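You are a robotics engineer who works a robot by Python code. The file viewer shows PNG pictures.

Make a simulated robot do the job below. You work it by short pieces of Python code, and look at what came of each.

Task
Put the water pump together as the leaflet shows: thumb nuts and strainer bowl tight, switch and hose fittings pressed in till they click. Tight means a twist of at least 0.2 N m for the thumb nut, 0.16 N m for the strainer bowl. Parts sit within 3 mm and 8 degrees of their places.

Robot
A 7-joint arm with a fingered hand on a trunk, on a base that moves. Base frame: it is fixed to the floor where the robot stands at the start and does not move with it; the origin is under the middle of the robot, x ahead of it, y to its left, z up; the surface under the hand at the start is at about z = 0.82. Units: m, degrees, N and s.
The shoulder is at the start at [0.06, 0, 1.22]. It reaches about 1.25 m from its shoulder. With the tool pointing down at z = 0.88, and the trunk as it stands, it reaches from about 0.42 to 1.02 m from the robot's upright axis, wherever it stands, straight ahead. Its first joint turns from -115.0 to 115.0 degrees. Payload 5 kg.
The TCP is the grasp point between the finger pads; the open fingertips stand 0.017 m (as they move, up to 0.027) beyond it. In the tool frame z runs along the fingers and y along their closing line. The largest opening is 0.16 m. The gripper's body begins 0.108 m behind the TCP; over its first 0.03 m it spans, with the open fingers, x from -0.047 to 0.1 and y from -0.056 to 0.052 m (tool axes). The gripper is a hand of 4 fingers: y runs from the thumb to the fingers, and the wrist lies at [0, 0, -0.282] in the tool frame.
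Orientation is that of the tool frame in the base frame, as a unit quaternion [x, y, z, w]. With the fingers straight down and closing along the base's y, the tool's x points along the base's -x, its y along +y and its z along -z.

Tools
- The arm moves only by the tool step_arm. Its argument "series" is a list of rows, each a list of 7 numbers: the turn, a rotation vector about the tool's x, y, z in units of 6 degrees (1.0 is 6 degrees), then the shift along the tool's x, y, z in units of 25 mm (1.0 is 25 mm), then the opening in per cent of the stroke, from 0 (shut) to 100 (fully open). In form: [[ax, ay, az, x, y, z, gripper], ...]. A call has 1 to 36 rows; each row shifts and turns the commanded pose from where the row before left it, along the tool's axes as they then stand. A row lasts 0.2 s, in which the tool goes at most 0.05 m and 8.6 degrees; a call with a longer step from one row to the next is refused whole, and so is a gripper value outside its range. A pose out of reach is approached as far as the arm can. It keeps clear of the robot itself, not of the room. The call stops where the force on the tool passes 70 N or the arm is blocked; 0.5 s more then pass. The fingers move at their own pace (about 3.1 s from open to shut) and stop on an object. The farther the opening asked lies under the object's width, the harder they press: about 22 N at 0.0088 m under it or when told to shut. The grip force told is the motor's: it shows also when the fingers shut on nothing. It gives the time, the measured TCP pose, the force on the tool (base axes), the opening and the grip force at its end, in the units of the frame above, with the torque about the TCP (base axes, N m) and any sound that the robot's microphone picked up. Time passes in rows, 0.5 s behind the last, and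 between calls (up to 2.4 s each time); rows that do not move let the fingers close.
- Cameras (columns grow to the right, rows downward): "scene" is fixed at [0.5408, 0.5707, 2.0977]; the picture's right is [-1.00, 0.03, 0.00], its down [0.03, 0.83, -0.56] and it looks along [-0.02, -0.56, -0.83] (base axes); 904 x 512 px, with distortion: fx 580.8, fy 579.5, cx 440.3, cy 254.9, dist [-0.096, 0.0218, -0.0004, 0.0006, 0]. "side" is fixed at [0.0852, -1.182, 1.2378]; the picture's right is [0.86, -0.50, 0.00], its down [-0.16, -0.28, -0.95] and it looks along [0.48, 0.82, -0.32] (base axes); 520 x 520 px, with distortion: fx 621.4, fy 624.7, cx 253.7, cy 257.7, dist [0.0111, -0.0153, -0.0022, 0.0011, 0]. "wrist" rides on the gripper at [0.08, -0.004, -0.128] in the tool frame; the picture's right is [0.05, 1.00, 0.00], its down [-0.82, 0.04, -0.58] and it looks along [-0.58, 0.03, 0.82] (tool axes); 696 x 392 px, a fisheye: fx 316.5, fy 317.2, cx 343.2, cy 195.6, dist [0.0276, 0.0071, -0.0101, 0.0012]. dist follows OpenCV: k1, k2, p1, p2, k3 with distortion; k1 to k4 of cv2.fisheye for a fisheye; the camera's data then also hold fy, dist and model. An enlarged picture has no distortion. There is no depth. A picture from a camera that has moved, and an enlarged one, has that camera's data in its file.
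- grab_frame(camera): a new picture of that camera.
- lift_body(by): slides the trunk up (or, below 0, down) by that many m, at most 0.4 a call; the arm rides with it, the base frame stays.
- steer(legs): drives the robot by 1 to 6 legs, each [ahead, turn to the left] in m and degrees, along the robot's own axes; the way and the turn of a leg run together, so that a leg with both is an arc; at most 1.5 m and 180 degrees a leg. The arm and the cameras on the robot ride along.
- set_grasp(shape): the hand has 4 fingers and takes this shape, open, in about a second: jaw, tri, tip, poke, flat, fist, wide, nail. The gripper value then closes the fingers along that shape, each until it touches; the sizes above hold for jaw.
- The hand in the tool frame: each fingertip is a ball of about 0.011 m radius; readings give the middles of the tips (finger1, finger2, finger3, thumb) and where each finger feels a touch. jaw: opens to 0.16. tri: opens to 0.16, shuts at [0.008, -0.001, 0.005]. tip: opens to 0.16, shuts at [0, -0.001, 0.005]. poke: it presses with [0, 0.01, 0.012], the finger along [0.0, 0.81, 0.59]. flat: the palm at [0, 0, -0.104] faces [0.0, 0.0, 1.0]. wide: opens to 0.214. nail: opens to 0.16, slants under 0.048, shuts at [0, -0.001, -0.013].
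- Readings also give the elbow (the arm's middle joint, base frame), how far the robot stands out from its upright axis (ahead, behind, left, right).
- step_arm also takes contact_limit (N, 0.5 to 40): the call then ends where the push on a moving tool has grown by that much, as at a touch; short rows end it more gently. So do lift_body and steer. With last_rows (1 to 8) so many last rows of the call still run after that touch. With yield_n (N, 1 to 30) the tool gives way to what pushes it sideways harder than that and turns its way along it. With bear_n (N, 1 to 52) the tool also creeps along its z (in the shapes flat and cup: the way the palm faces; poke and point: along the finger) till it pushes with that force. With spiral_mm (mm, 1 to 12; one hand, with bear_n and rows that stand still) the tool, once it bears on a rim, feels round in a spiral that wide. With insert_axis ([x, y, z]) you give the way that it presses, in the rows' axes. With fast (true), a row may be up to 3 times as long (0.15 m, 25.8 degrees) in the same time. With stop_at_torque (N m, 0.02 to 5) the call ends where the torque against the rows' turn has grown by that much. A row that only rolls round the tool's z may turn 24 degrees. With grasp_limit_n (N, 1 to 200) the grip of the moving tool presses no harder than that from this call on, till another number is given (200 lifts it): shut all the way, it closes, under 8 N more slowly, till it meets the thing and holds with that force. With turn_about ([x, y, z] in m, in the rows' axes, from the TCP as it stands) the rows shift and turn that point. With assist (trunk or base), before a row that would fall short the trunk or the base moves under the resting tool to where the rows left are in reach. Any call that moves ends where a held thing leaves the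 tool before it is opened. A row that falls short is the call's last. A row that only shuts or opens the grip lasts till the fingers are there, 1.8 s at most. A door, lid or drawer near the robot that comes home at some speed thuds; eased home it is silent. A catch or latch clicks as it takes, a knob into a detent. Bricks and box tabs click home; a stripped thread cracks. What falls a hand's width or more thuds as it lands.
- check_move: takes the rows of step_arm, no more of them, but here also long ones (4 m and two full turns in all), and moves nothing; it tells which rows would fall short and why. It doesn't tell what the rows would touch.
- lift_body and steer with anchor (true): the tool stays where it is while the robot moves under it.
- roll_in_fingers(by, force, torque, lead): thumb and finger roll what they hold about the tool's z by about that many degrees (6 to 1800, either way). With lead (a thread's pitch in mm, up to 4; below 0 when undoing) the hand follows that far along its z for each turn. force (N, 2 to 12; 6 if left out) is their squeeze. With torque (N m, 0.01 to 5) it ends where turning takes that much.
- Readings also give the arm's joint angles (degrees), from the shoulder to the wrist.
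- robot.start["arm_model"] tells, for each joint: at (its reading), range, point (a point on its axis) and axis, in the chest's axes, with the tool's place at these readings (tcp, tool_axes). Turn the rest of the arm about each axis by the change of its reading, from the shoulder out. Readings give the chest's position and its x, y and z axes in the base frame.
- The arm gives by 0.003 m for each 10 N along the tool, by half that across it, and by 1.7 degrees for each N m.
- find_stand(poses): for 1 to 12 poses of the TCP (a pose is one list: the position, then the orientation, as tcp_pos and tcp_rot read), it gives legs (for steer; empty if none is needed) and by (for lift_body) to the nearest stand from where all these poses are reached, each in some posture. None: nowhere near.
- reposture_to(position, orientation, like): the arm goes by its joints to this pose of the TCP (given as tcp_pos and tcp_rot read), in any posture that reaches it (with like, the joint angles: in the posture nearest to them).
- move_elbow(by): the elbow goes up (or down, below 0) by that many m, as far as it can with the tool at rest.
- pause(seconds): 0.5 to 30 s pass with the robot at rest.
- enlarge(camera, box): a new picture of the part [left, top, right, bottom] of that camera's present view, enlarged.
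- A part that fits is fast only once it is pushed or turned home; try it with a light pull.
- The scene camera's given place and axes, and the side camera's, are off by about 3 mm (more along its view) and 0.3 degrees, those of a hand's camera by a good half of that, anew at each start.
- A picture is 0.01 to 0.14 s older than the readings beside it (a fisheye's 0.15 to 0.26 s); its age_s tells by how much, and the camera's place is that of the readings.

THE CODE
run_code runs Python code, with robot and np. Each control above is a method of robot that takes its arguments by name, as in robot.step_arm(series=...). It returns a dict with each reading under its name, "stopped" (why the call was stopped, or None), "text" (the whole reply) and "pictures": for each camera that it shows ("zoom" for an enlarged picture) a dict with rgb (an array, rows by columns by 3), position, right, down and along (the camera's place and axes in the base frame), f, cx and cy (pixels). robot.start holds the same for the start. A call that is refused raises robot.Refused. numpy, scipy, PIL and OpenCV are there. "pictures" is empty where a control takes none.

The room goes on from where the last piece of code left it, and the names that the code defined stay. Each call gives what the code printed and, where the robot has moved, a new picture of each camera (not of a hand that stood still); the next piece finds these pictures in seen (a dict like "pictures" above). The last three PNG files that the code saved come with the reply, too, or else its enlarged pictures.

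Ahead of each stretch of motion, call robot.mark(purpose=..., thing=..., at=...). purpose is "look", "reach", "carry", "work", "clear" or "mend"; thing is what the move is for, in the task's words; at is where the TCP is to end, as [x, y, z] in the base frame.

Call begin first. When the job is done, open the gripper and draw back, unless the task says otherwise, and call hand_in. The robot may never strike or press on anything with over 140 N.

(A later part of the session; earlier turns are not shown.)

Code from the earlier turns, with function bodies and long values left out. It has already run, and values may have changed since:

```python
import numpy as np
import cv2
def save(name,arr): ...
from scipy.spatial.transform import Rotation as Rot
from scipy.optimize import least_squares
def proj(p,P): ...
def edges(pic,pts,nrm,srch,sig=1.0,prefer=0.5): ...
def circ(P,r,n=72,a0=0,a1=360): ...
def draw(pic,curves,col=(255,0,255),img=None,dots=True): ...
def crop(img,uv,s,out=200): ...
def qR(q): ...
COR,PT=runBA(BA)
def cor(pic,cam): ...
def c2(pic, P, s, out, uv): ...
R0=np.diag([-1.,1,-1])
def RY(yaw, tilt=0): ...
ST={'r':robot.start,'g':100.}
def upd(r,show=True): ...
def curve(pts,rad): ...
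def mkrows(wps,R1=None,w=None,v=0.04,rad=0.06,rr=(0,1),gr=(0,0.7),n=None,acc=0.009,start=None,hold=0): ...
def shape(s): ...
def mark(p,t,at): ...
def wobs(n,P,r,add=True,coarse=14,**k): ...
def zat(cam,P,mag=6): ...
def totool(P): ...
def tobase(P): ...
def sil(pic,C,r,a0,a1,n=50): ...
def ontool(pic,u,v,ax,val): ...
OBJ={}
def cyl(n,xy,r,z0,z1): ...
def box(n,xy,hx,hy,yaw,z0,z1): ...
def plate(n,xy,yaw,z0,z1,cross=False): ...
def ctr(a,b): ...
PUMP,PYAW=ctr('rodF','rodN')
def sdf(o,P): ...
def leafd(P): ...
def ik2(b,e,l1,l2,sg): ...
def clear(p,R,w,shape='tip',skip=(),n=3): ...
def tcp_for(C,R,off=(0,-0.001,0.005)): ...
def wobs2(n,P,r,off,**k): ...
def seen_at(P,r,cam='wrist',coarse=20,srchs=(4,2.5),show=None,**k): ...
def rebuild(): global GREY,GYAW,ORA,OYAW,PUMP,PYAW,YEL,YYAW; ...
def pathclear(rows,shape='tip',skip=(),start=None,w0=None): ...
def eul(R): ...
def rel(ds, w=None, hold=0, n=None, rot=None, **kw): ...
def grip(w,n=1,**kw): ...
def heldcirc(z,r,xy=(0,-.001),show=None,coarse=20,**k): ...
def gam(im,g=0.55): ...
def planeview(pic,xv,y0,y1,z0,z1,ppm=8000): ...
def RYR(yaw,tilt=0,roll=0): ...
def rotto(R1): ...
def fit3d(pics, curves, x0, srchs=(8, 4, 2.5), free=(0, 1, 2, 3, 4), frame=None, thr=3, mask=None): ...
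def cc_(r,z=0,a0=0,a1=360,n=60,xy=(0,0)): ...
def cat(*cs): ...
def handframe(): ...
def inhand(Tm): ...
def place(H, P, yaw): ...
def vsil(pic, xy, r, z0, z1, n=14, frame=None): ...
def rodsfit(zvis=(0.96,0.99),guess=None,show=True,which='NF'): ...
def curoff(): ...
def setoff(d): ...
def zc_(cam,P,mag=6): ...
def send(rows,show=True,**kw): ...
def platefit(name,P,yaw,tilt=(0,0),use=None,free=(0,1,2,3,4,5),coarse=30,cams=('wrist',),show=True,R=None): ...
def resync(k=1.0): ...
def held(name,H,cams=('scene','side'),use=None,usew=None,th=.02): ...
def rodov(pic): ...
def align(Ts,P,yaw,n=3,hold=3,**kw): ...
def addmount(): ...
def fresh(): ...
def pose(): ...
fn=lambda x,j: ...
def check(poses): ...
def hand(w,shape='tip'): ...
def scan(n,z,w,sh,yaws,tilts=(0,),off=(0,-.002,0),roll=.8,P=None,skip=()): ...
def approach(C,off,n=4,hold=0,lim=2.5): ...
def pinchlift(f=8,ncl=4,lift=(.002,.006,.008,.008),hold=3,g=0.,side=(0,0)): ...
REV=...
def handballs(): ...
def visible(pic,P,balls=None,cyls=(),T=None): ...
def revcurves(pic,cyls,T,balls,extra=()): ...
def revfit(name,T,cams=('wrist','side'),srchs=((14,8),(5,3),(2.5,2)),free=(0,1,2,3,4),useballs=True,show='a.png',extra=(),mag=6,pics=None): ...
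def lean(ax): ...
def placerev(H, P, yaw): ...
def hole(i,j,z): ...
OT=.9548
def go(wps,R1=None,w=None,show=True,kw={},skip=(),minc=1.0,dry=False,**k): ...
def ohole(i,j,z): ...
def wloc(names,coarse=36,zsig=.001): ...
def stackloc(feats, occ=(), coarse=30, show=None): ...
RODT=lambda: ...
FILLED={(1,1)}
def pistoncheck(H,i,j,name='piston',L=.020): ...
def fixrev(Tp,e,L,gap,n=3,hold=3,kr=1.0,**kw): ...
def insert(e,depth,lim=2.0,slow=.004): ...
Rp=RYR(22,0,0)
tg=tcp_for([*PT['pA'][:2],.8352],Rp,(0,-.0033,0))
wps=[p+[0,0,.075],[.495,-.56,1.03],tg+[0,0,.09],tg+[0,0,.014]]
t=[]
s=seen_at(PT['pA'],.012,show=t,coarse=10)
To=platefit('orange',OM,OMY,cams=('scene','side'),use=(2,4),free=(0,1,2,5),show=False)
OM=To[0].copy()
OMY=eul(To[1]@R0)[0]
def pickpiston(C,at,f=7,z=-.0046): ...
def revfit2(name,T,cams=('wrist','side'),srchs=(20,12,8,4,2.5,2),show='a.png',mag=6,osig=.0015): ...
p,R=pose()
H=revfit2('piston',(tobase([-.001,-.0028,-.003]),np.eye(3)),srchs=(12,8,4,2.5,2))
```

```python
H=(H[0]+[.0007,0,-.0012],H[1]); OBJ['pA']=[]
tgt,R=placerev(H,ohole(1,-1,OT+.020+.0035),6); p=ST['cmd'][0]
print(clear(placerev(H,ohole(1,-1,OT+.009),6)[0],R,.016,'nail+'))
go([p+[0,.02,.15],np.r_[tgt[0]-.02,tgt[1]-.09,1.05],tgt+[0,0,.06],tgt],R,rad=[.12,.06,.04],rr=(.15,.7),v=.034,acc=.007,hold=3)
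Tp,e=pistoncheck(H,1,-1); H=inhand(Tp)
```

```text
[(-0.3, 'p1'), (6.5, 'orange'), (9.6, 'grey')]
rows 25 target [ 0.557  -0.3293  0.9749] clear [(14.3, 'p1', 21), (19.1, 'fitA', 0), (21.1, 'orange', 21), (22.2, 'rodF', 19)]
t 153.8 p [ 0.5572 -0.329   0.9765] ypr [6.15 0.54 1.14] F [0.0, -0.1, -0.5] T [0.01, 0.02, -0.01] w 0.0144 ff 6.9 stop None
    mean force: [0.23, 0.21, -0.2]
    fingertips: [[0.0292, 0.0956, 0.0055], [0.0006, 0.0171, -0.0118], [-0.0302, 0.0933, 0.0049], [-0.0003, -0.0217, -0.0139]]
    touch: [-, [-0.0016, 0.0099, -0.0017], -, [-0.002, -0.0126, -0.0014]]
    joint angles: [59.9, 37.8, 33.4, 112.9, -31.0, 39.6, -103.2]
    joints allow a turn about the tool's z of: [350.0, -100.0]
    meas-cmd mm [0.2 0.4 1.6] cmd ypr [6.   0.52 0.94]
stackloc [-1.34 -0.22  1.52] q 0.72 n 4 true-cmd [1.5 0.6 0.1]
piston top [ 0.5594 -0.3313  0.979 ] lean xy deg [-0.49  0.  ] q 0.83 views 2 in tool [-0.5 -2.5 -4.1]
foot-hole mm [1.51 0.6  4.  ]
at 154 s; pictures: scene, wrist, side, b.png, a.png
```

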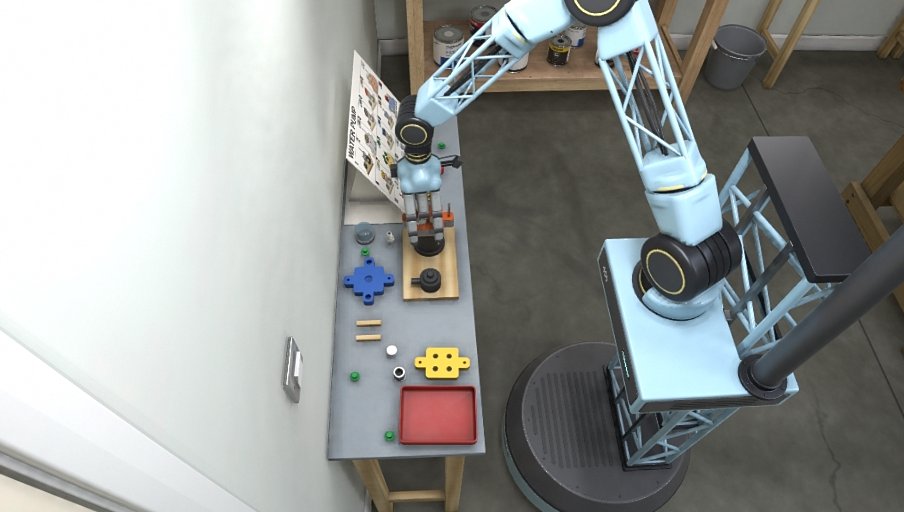

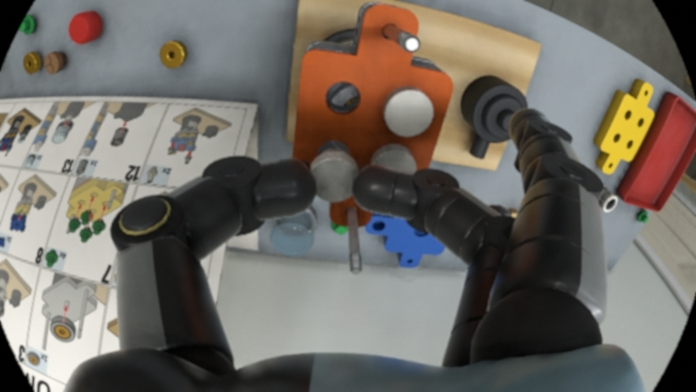

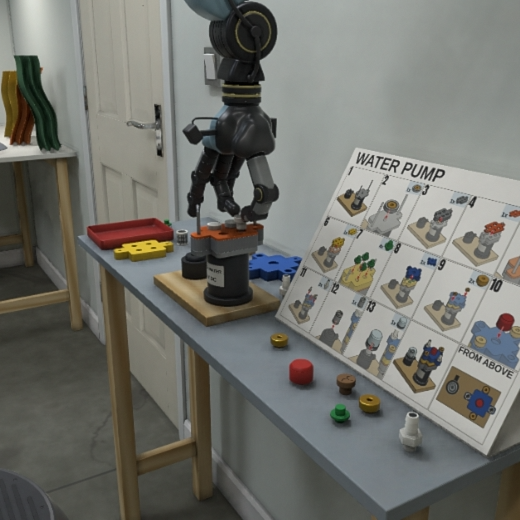

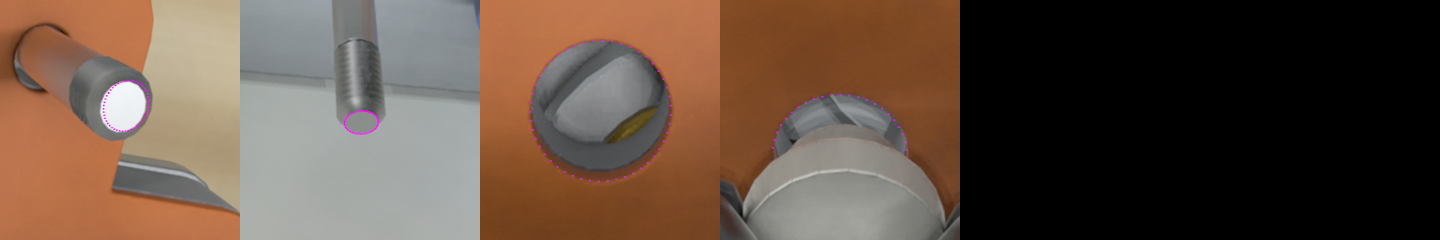

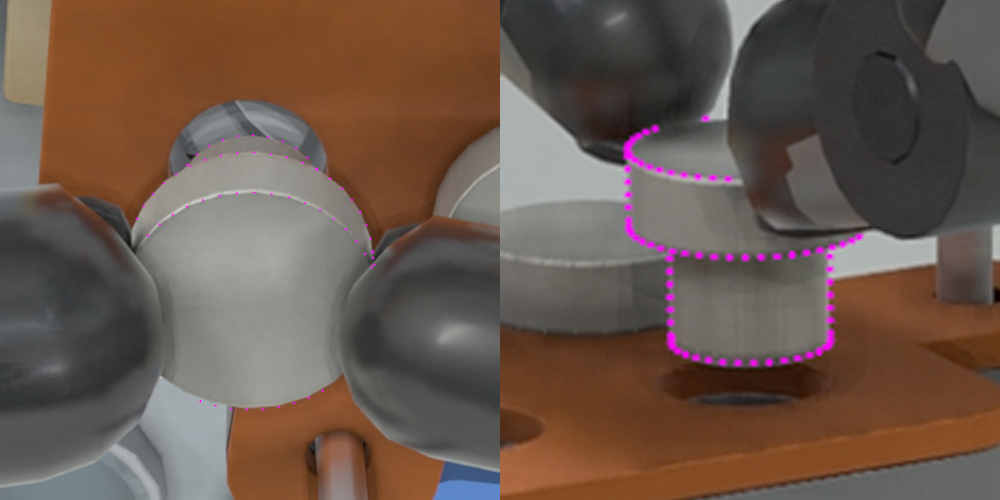

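```python
fixrev(Tp,e,.020,.0015,n=2,kr=0)
Tp,e=pistoncheck(H,1,-1); H=inhand(Tp)
if np.hypot(*e[:2])<.0015:
    r=insert(e,.0075)
    a0=zc_('side',ohole(1,-1,.96)); b=zc_('wrist',tobase([0,0,0]),5)
    save('b.png',np.hstack([gam(crop(a0['rgb'],proj(a0,ohole(1,-1,.96))[0],260,696)),gam(b['rgb'])]))
```

```text
shift [-1.51 -0.6  -2.5 ] turn [0. 0. 0.]
t 154.9 p [ 0.5534 -0.3293  0.973 ] ypr [6.14 0.53 1.25] F [-0.2, 0.0, 1.4] T [0.04, 0.0, -0.01] w 0.0144 ff 6.2 stop None
    mean force: [-0.24, -0.16, -0.2]
    fingertips: [[0.0292, 0.0956, 0.0055], [0.0006, 0.0171, -0.0118], [-0.0302, 0.0933, 0.0049], [-0.0003, -0.0217, -0.0139]]
    touch: [-, [-0.0015, 0.0095, -0.0016], -, [-0.0019, -0.013, -0.0015]]
    joint angles: [60.0, 37.9, 33.2, 113.1, -31.2, 39.2, -103.2]
    joints allow a turn about the tool's z of: [350.0, -100.0]
    meas-cmd mm [-2.1  0.6  0.6] cmd ypr [6.   0.52 0.94]
stackloc [-2.62  0.48  1.05] q 0.83 n 3 true-cmd [ 0.5  0.1 -0.4]
piston top [ 0.5569 -0.3323  0.9759] lean xy deg [-0.17  0.78] q 0.84 views 2 in tool [-0.5 -2.5 -4. ]
foot-hole mm [-1.1  -0.68  0.9 ]
t 157.3 p [ 0.5559 -0.3292  0.9647] ypr [6.09 0.62 1.13] F [0.0, -0.7, -0.5] T [0.02, 0.05, -0.03] w 0.0143 ff 7.2 stop None
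    mean force: [-0.18, 0.25, -0.33]
    fingertips: [[0.0292, 0.0956, 0.0055], [0.0006, 0.0171, -0.0118], [-0.0302, 0.0933, 0.0049], [-0.0003, -0.0217, -0.0139]]
    touch: [-, [-0.0024, 0.0099, -0.0018], -, [-0.0005, -0.013, -0.0017]]
    joint angles: [59.5, 38.6, 32.6, 113.2, -31.8, 38.5, -102.7]
    joints allow a turn about the tool's z of: [350.0, -100.0]
    meas-cmd mm [-0.7  0.1  0.8] cmd ypr [6.   0.52 0.94]
at 157 s; pictures: scene, wrist, side, a.png, b.png
```

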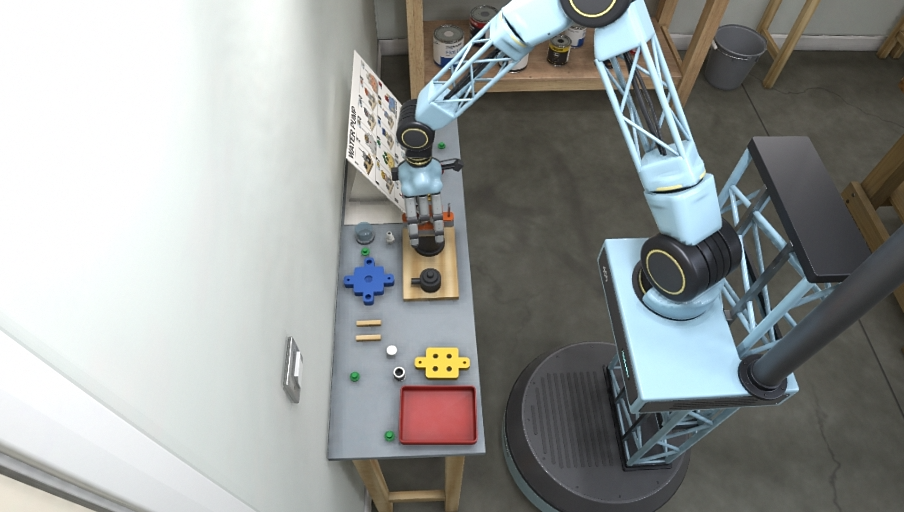

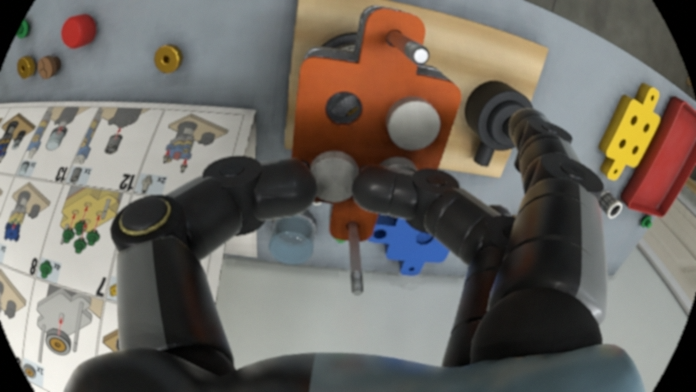

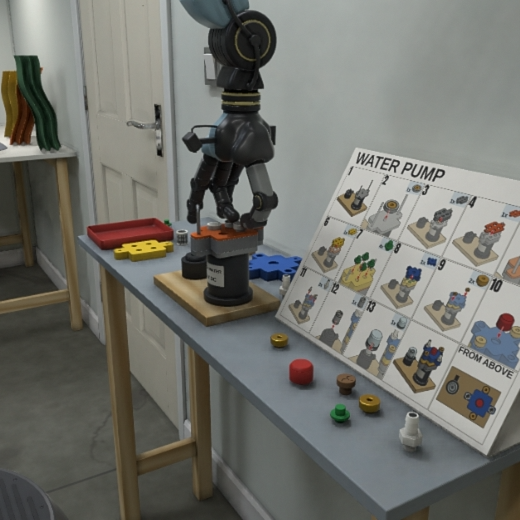

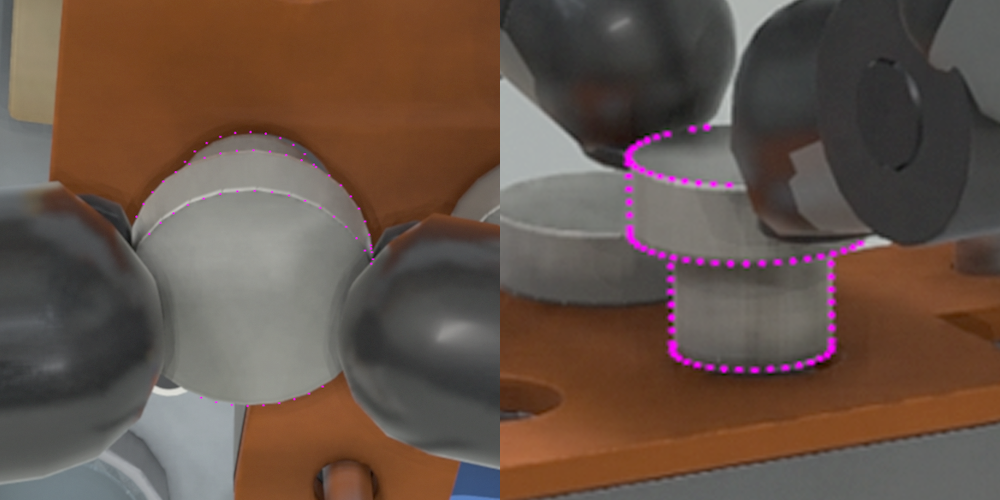

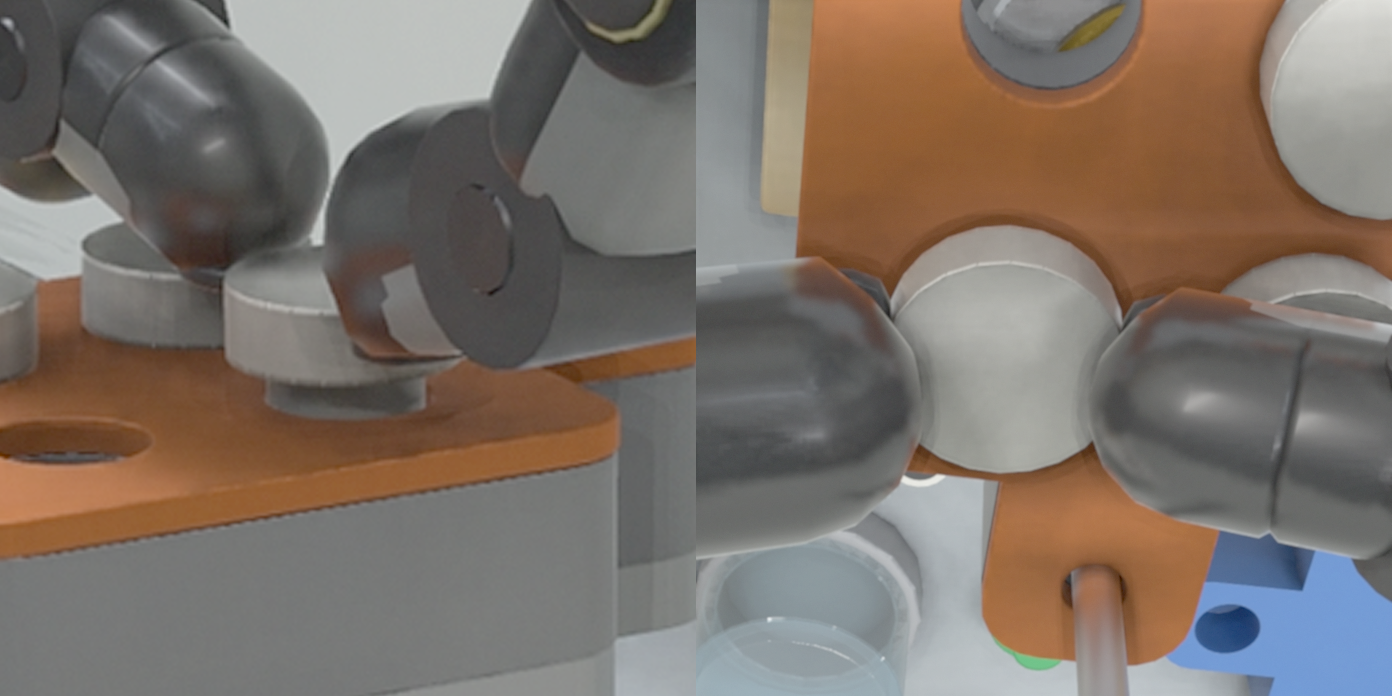

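```python
def release(w,dz=0.002):
    R=ST['cmd'][1]; d=R.T@np.array([0,0,-dz])/.025
    return send([[0,0,0,*map(float,d),ST['g']],[0,0,0,0,0,0,w/.0016]])
release(.030)
FILLED.add((1,-1)); OBJ['p3']=[]; cyl('p3',ohole(1,-1,0),.012,.955,.963)
scan('pD',.8352,.034,'nail+',(-24,-21,-18,-15))
p=ST['cmd'][0]; mark('clear','white piston',p+[0,0,.06])
Rp=RYR(-19,0,0); tg=tcp_for([*PT['pD'][:2],.8352],Rp,(0,-.0033,0))
mark('reach','white piston',tg)
wps=[p+[0,0,.07],[.60,-.13,1.02],tg+[0,0,.08],tg+[0,0,.014]]
go(wps,Rp,w=.034,rad=[.04,.1,.05],rr=(.25,.8),hold=3,skip=['p3','p1'])
wloc(['pD','g2','yellow4','yellow0','g3','screen'])
t=[]; s=seen_at(PT['pD'],.012,show=t,coarse=10); print(s,totool(s[0]))
save('a.png',np.hstack([gam(crop(zc_('side',[*PUMP[:2],.96])['rgb'],proj(zc_('side',[*PUMP[:2],.96]),[*PUMP[:2],.96])[0],300,600)),cv2.resize(t[0],(600,600))]))
```

```text
t 159.2 p [ 0.555  -0.3278  0.9638] ypr [6.07 0.45 1.32] F [0.0, -0.8, 2.5] T [0.05, -0.01, -0.02] w 0.0345 ff 0.0 stop None
    fingertips: [[0.0308, 0.1241, -0.0137], [0.0004, 0.0288, -0.0117], [-0.0297, 0.1242, -0.0138], [-0.0002, -0.0283, -0.015]]
    touch: [-, [-0.0037, 0.022, -0.0013], -, -]
    joint angles: [59.4, 38.8, 32.6, 113.2, -31.8, 38.4, -102.6]
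    joints allow a turn about the tool's z of: [350.0, -100.0]
    meas-cmd mm [-1.6  1.4  1.8] cmd ypr [6.   0.52 0.94]
pD -24 0 [(2.7, 'g2'), (14.0, 'screen'), (19.6, 'tray')]
pD -21 0 [(7.9, 'g2'), (11.3, 'screen'), (14.3, 'tray')]
pD -18 0 [(8.8, 'screen'), (9.0, 'tray'), (13.2, 'g2')]
pD -15 0 [(3.6, 'tray'), (6.3, 'screen'), (9.1, 'trayfloor')]
rows 20 target [ 0.6381 -0.0072  0.8492] clear [(10.4, 'orange', 0), (11.0, 'p2', 0), (13.5, 'grey', 0), (15.1, 'pD', 16)]
t 163.3 p [ 0.6368 -0.0061  0.8488] ypr [-19.01   0.01   0.11] F [-0.3, -0.3, 0.5] T [0.01, -0.02, 0.01] w 0.032 ff 0.1 stop None
    mean force: [-0.17, -0.12, -0.18]
    fingertips: [[0.0297, 0.123, -0.0133], [0.0001, 0.0273, -0.0107], [-0.0298, 0.1235, -0.0154], [-0.0005, -0.029, -0.0137]]
    joint angles: [15.2, 45.8, 17.7, 115.8, -33.3, 23.2, -42.6]
    joints allow a turn about the tool's z of: [300.0, -160.0]
    meas-cmd mm [-1.3  1.1 -0.4] cmd ypr [-19.   0.   0.]
  no g2 0.57
  no yellow0 0.0
wloc ['pD', 'yellow4', 'g3', 'screen'] [-0.7  0.6 -0. ] res [ 0.   0.3 -0.1  0.  -0.  -0.2  0.1  0.1]
true-cmd [-0.5  0.5 -0.4]
(array([ 0.6367, -0.0103,  0.8397]), 0.01202, 0.93) [-0.0004 -0.0036  0.0091]
at 163 s; pictures: scene, wrist, side, a.png
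```

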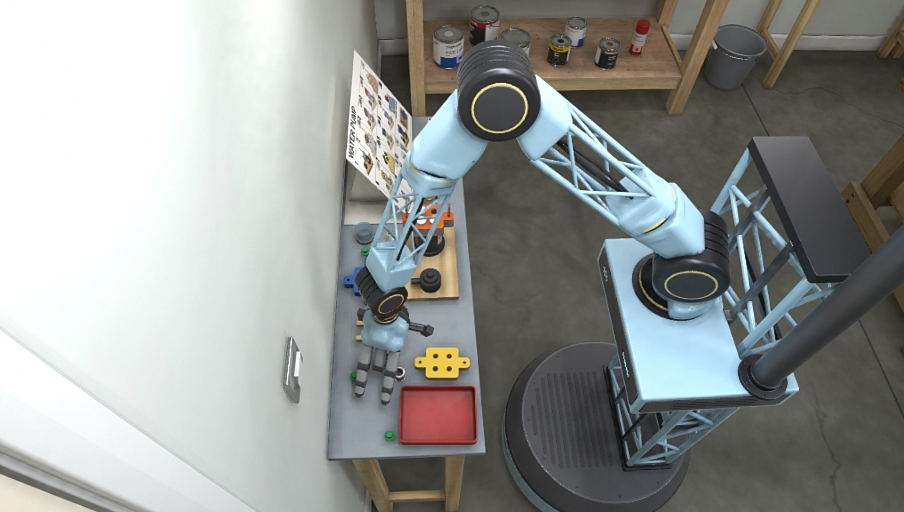

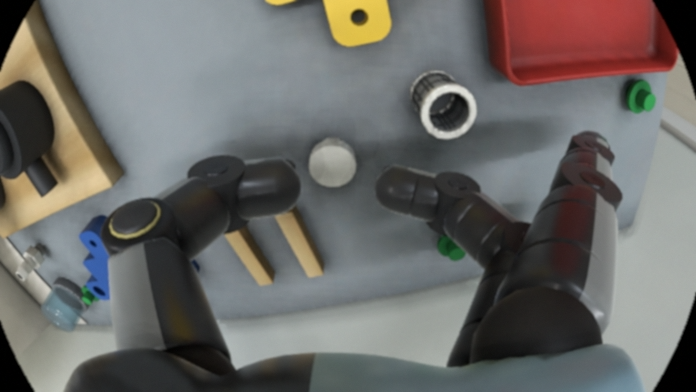

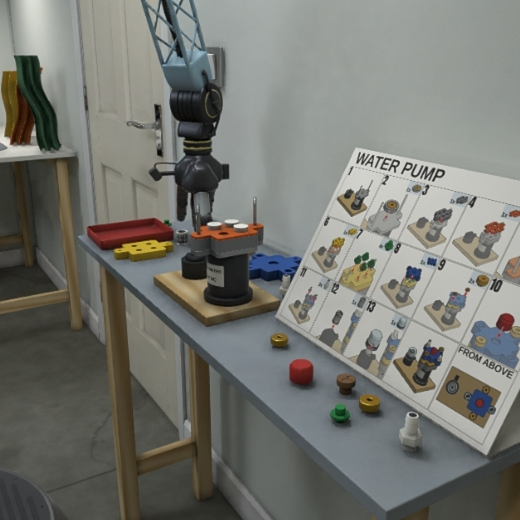

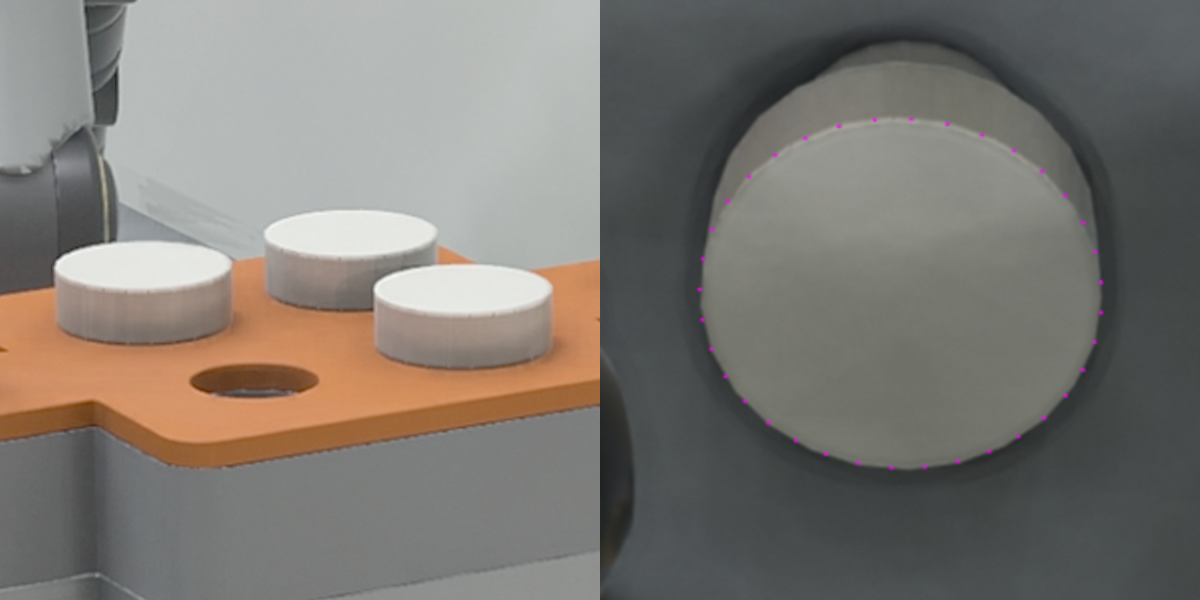

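```python
resync(.7)
def pickpiston(C,at,f=7,z=-.0046,cams=('wrist','side')):
    r=approach(C,(0.0003,-.0035,z))
    if r['stopped']: return None
    mark('carry','white piston',at)
    pinchlift(f,ncl=6,lift=(.002,.006,.010,.012))
    H=revfit2('piston',(tobase([-.0008,-.003,-.003]),np.eye(3)),cams=cams); return (H[0]+[.0007,0,-.0012],H[1])
H=pickpiston(s[0],ohole(-1,-1,.96),cams=('wrist',))
```

```text
approach mm [  0.6  -0.3 -13.7]
t 164.7 p [ 0.6392 -0.0074  0.8353] ypr [-19.01   0.02   0.11] F [0.0, 0.1, -0.2] T [-0.01, 0.01, -0.01] w 0.032 ff 0.0 stop None
    fingertips: [[0.0297, 0.123, -0.0133], [0.0001, 0.0273, -0.0107], [-0.0298, 0.1235, -0.0154], [-0.0005, -0.029, -0.0137]]
    joint angles: [14.6, 47.3, 16.8, 115.2, -33.8, 22.3, -42.2]
    joints allow a turn about the tool's z of: [300.0, -160.0]
    meas-cmd mm [ 0.9 -0.2  0. ] cmd ypr [-19.   0.   0.]
t 168.3 p [ 0.6378 -0.006   0.8667] ypr [-18.98   0.04   0.07] F [-1.3, -0.3, -1.4] T [0.02, 0.02, -0.03] w 0.0144 ff 7.3 stop None
    mean force: [-0.54, -0.19, 0.26]
    fingertips: [[0.0296, 0.1024, 0.0022], [0.0001, 0.016, -0.0107], [-0.0308, 0.0954, 0.0037], [0.0007, -0.0229, -0.014]]
    touch: [-, [0.002, 0.0091, -0.003], -, [-0.0015, -0.0158, -0.0023]]
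    joint angles: [16.3, 44.2, 19.0, 115.9, -32.3, 25.0, -43.6]
    joints allow a turn about the tool's z of: [300.0, -160.0]
    meas-cmd mm [-0.5  1.2  1.7] cmd ypr [-19.   0.   0.]
piston in tool [ 1.3 -3.5 -3.1] lean [ 0.12 -0.32] off [0. 0. 0.] q 0.97
at 168 s; pictures: scene, wrist, side, a.png
```

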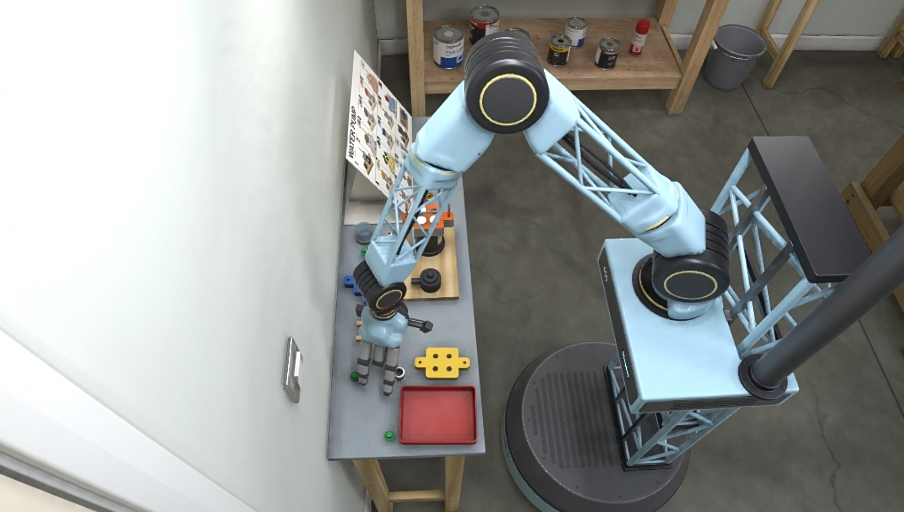

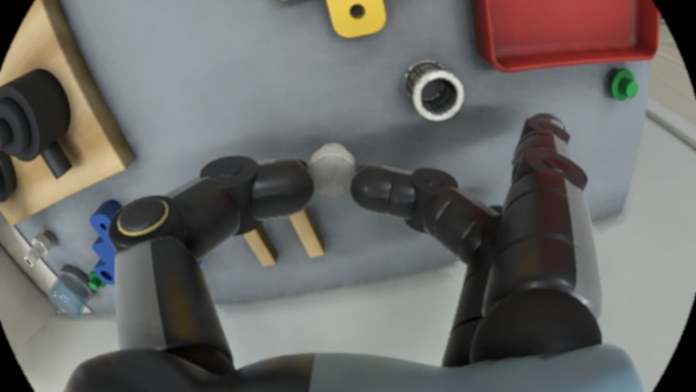

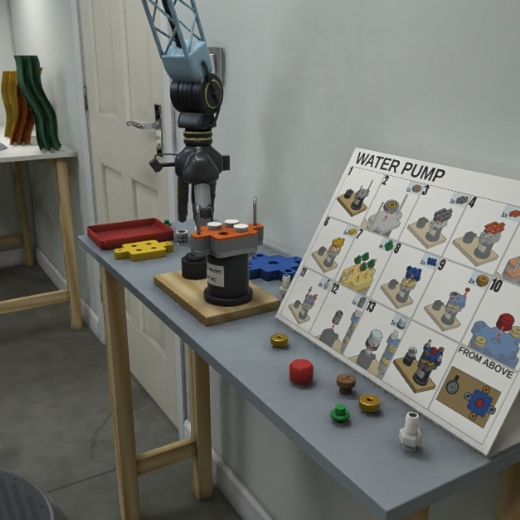

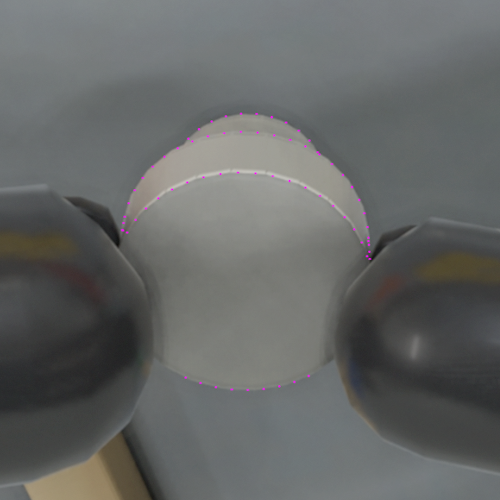

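```python
OBJ['pD']=[]
tgt,R=placerev(H,ohole(-1,-1,OT+.020+.003),0); p=ST['cmd'][0]
print(clear(placerev(H,ohole(-1,-1,OT+.011),0)[0],R,.016,'nail+'))
go([p+[-.01,-.02,.13],np.r_[tgt[0]+.015,tgt[1]+.1,1.035],tgt+[0,0,.05],tgt],R,rad=[.1,.06,.035],rr=(.15,.7),v=.034,acc=.007,hold=3)
Tp,e=pistoncheck(H,-1,-1); H=inhand(Tp)
```

```text
[(0.5, 'p2'), (8.1, 'orange'), (11.2, 'grey')]
rows 22 target [ 0.528  -0.3283  0.9735] clear [(12.5, 'p2', 18), (17.7, 'tray', 0), (18.9, 'p1', 18), (19.3, 'p3', 18)]
t 172.8 p [ 0.5272 -0.3283  0.9742] ypr [-0.41 -0.27 -0.  ] F [-0.2, -0.7, 0.1] T [-0.03, 0.01, 0.0] w 0.0144 ff 6.9 stop None
    mean force: [0.11, 0.26, -0.24]
    fingertips: [[0.0296, 0.1024, 0.0022], [0.0001, 0.016, -0.0107], [-0.0308, 0.0954, 0.0037], [0.0007, -0.0229, -0.014]]
    touch: [-, [0.0014, 0.0082, -0.0019], -, [-0.001, -0.0146, -0.0021]]
    joint angles: [59.7, 34.6, 30.1, 117.8, -29.7, 34.8, -98.7]
    joints allow a turn about the tool's z of: [350.0, -100.0]
    meas-cmd mm [-0.8  0.   0.6] cmd ypr [ 0.   -0.17 -0.19]
stackloc [0.09 0.14 1.38] q 0.88 n 3 true-cmd [-0.9 -0.1 -0.7]
piston top [ 0.5255 -0.332   0.9768] lean xy deg [0.59 0.33] q 0.81 views 2 in tool [ 1.6 -3.5 -4. ]
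foot-hole mm [-0.78 -0.26  1.75]
at 173 s; pictures: scene, wrist, side, b.png, a.png
```

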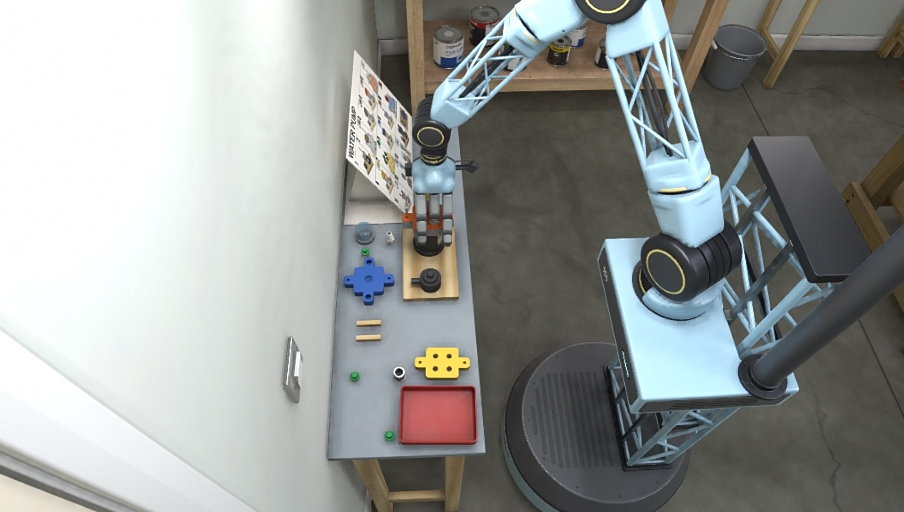

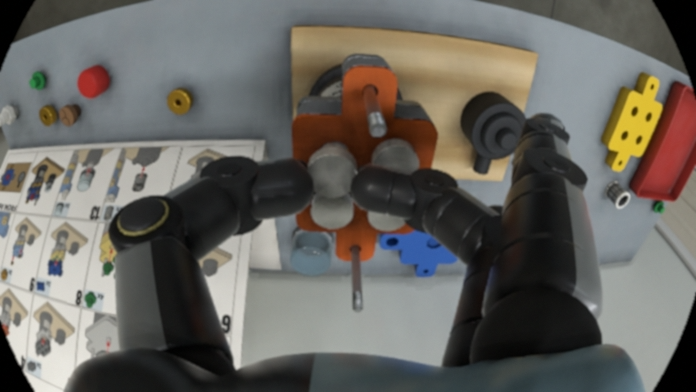

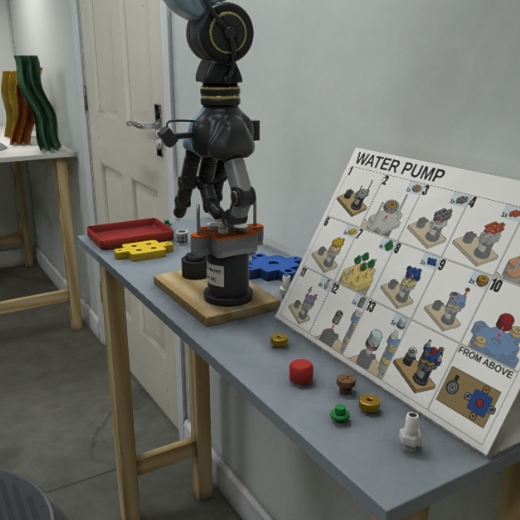

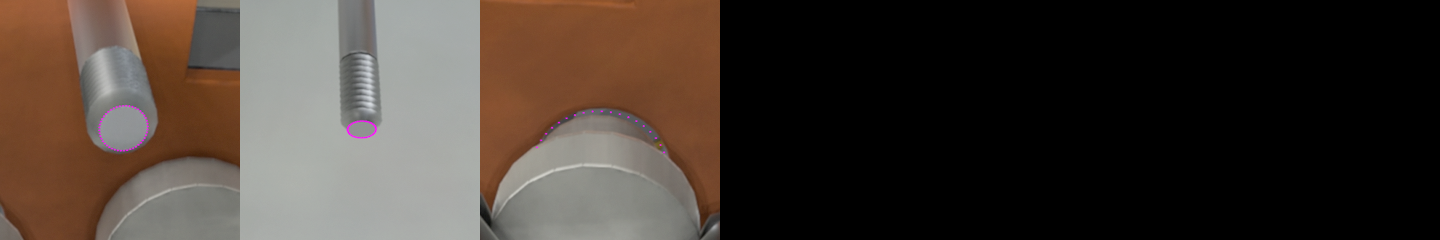

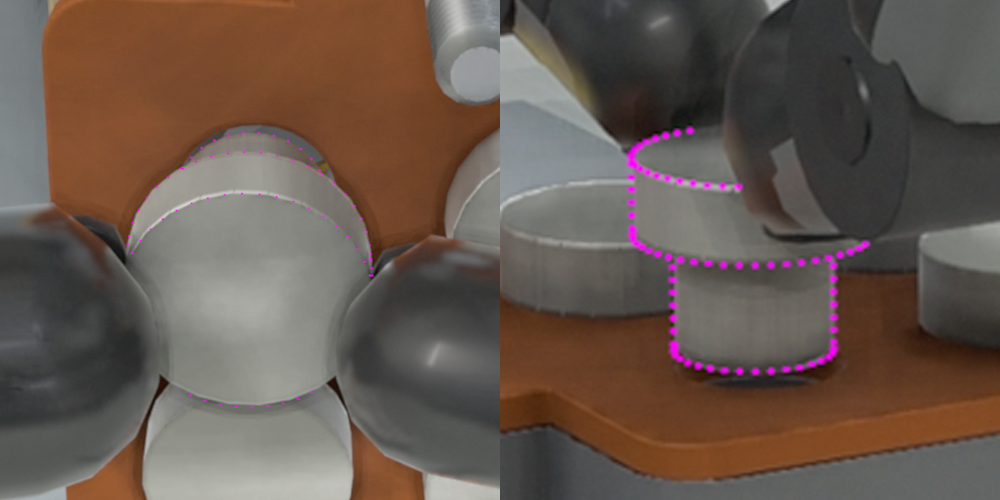

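```python
r=insert(np.array([-.0004,-.0002,e[2]]),.008)
if not r['stopped']: release(.030,0.0005)
a0=zc_('side',ohole(-1,-1,.96)); b=zc_('wrist',tobase([0,0,0]),5)
save('b.png',np.hstack([gam(crop(a0['rgb'],proj(a0,ohole(-1,-1,.96))[0],260,696)),gam(b['rgb'])]))
```

```text
t 174.5 p [ 0.5279 -0.3283  0.9722] ypr [-0.38 -0.26 -0.11] F [-0.3, 0.4, -0.4] T [-0.02, -0.03, -0.01] w 0.012 ff 6.9 stop stopped in row 6: the force on the tool changed by as much as was asked; the commanded pose now lies on the row's line, as far along as the tool got
    fingertips: [[0.0296, 0.1024, 0.0022], [-0.0008, 0.015, -0.0108], [-0.0308, 0.0954, 0.0037], [0.0007, -0.0229, -0.014]]
    touch: [-, [-0.0015, 0.0078, -0.0006], -, [-0.0002, -0.0153, -0.0018]]
    joint angles: [59.4, 34.8, 30.0, 117.7, -29.9, 34.7, -98.6]
    joints allow a turn about the tool's z of: [350.0, -100.0]
    stopped in row 6: the force on the tool changed by as much as was asked; the commanded pose now lies on the row's line, as far along as the tool got
    meas-cmd mm [-0.5 -0.2  0. ] cmd ypr [ 0.   -0.17 -0.19]
at 175 s; pictures: scene, wrist, side, b.png
```

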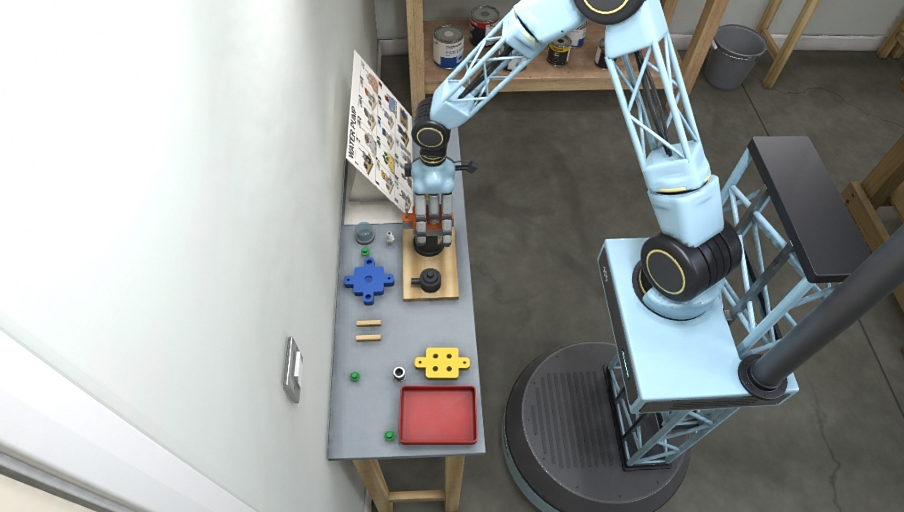

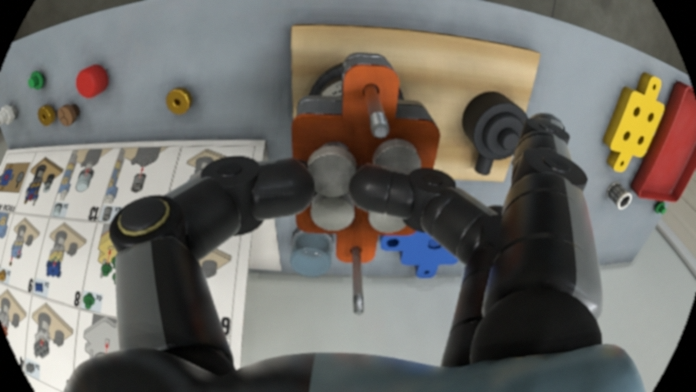

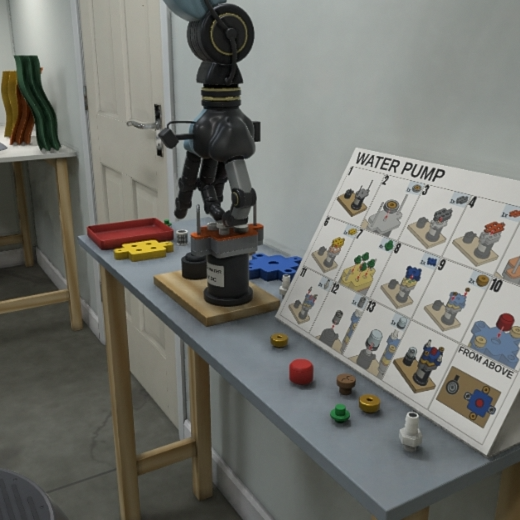

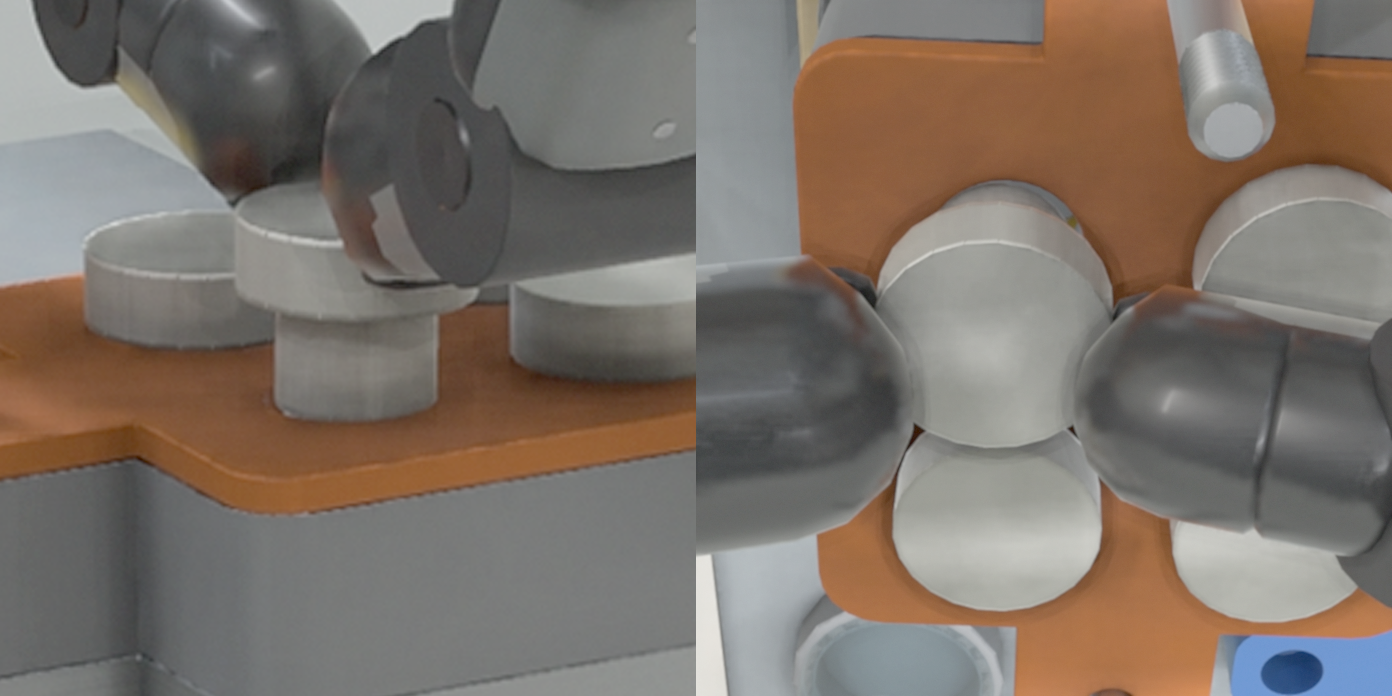

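```python
Tp,e=pistoncheck(H,-1,-1)
pw=zc_('wrist',ohole(-1,-1,.955)); ps=zc_('side',ohole(-1,-1,.955))
hc=ohole(-1,-1,OM[2])+[.0002,0,0]
ft_=circ([0,0,-.020],.008,36)@Tp[1].T+Tp[0]
save('b.png',np.hstack([gam(crop(draw(p_,[ft_],(0,255,0),draw(p_,[circ(hc,.0085,36)])),proj(p_,hc)[0],s_,696)) for p_,s_ in((pw,330),(ps,110))]))
```

```text
stackloc [-0.35  0.62  2.  ] q 0.89 n 3 true-cmd [-0.1 -0.8 -2. ]
piston top [ 0.526  -0.3326  0.9746] lean xy deg [0.39 1.16] q 0.63 views 2 in tool [ 2.2 -3.7 -4.4]
foot-hole mm [-0.16 -1.17 -0.42]
at 175 s; pictures: a.png, b.png
```

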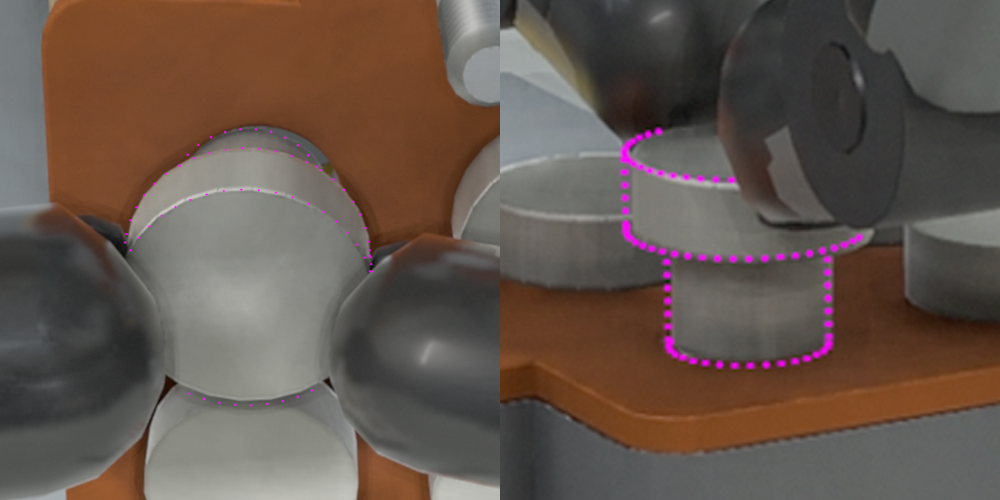

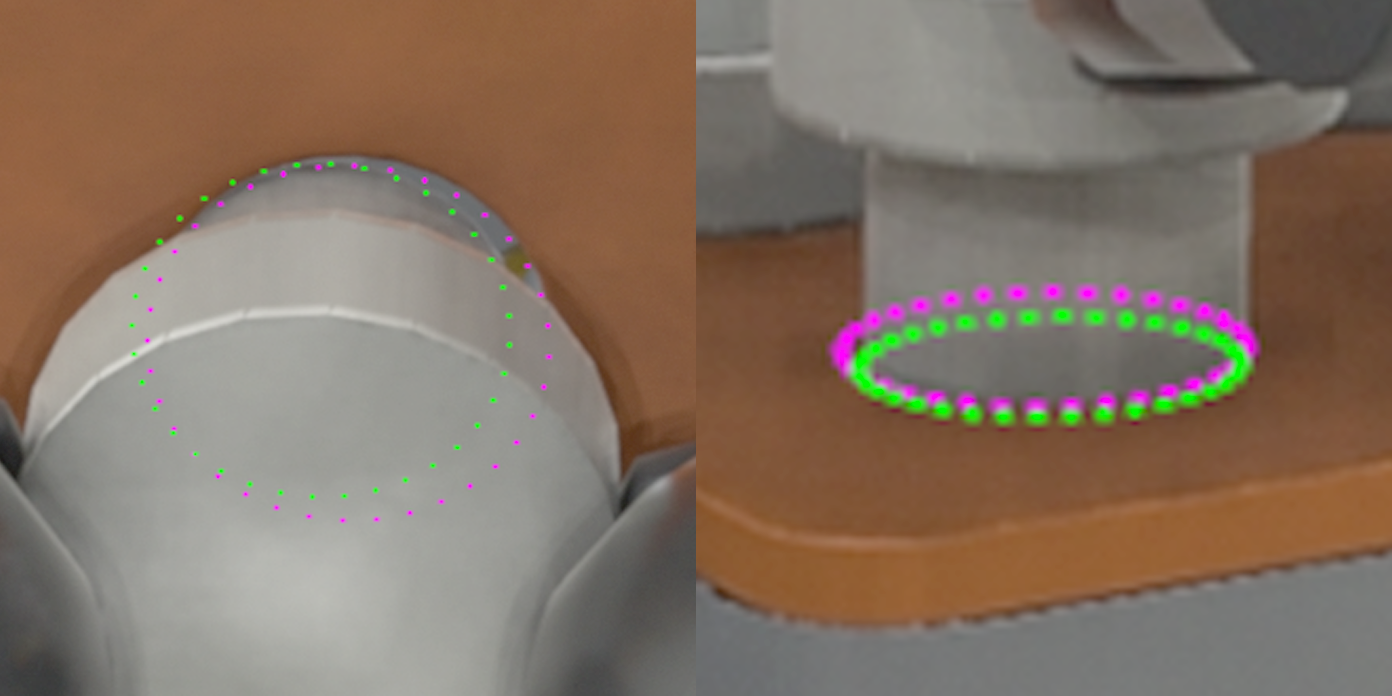

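```python
r=rel([([-.0002,.0009,.0002],2),([0,0,-.003],4),([0,0,-.005],3)],contact_limit=2.0,hold=2)
a0=zc_('side',ohole(-1,-1,.96)); b=zc_('wrist',tobase([0,0,0]),5)
save('b.png',np.hstack([gam(crop(a0['rgb'],proj(a0,ohole(-1,-1,.96))[0],260,696)),gam(b['rgb'])]))
```

```text
t 176.0 p [ 0.527  -0.3278  0.9713] ypr [-0.26 -0.23 -0.09] F [-0.1, -0.6, -0.2] T [-0.01, -0.01, -0.02] w 0.0001 ff 0.1 stop stopped in row 6: the held thing left the tool; the commanded pose is now the measured one
    fingertips: [[0.0299, 0.1193, -0.0092], [0.0009, 0.0068, -0.0114], [-0.0297, 0.1246, -0.0143], [-0.0007, -0.0145, -0.0135]]
    joint angles: [59.3, 34.9, 29.9, 117.8, -29.9, 34.5, -98.4]
    joints allow a turn about the tool's z of: [350.0, -100.0]
    stopped in row 6: the held thing left the tool; the commanded pose is now the measured one
    meas-cmd mm [0. 0. 0.] cmd ypr [-0.26 -0.23 -0.09]
at 176 s; pictures: scene, wrist, side, b.png
```

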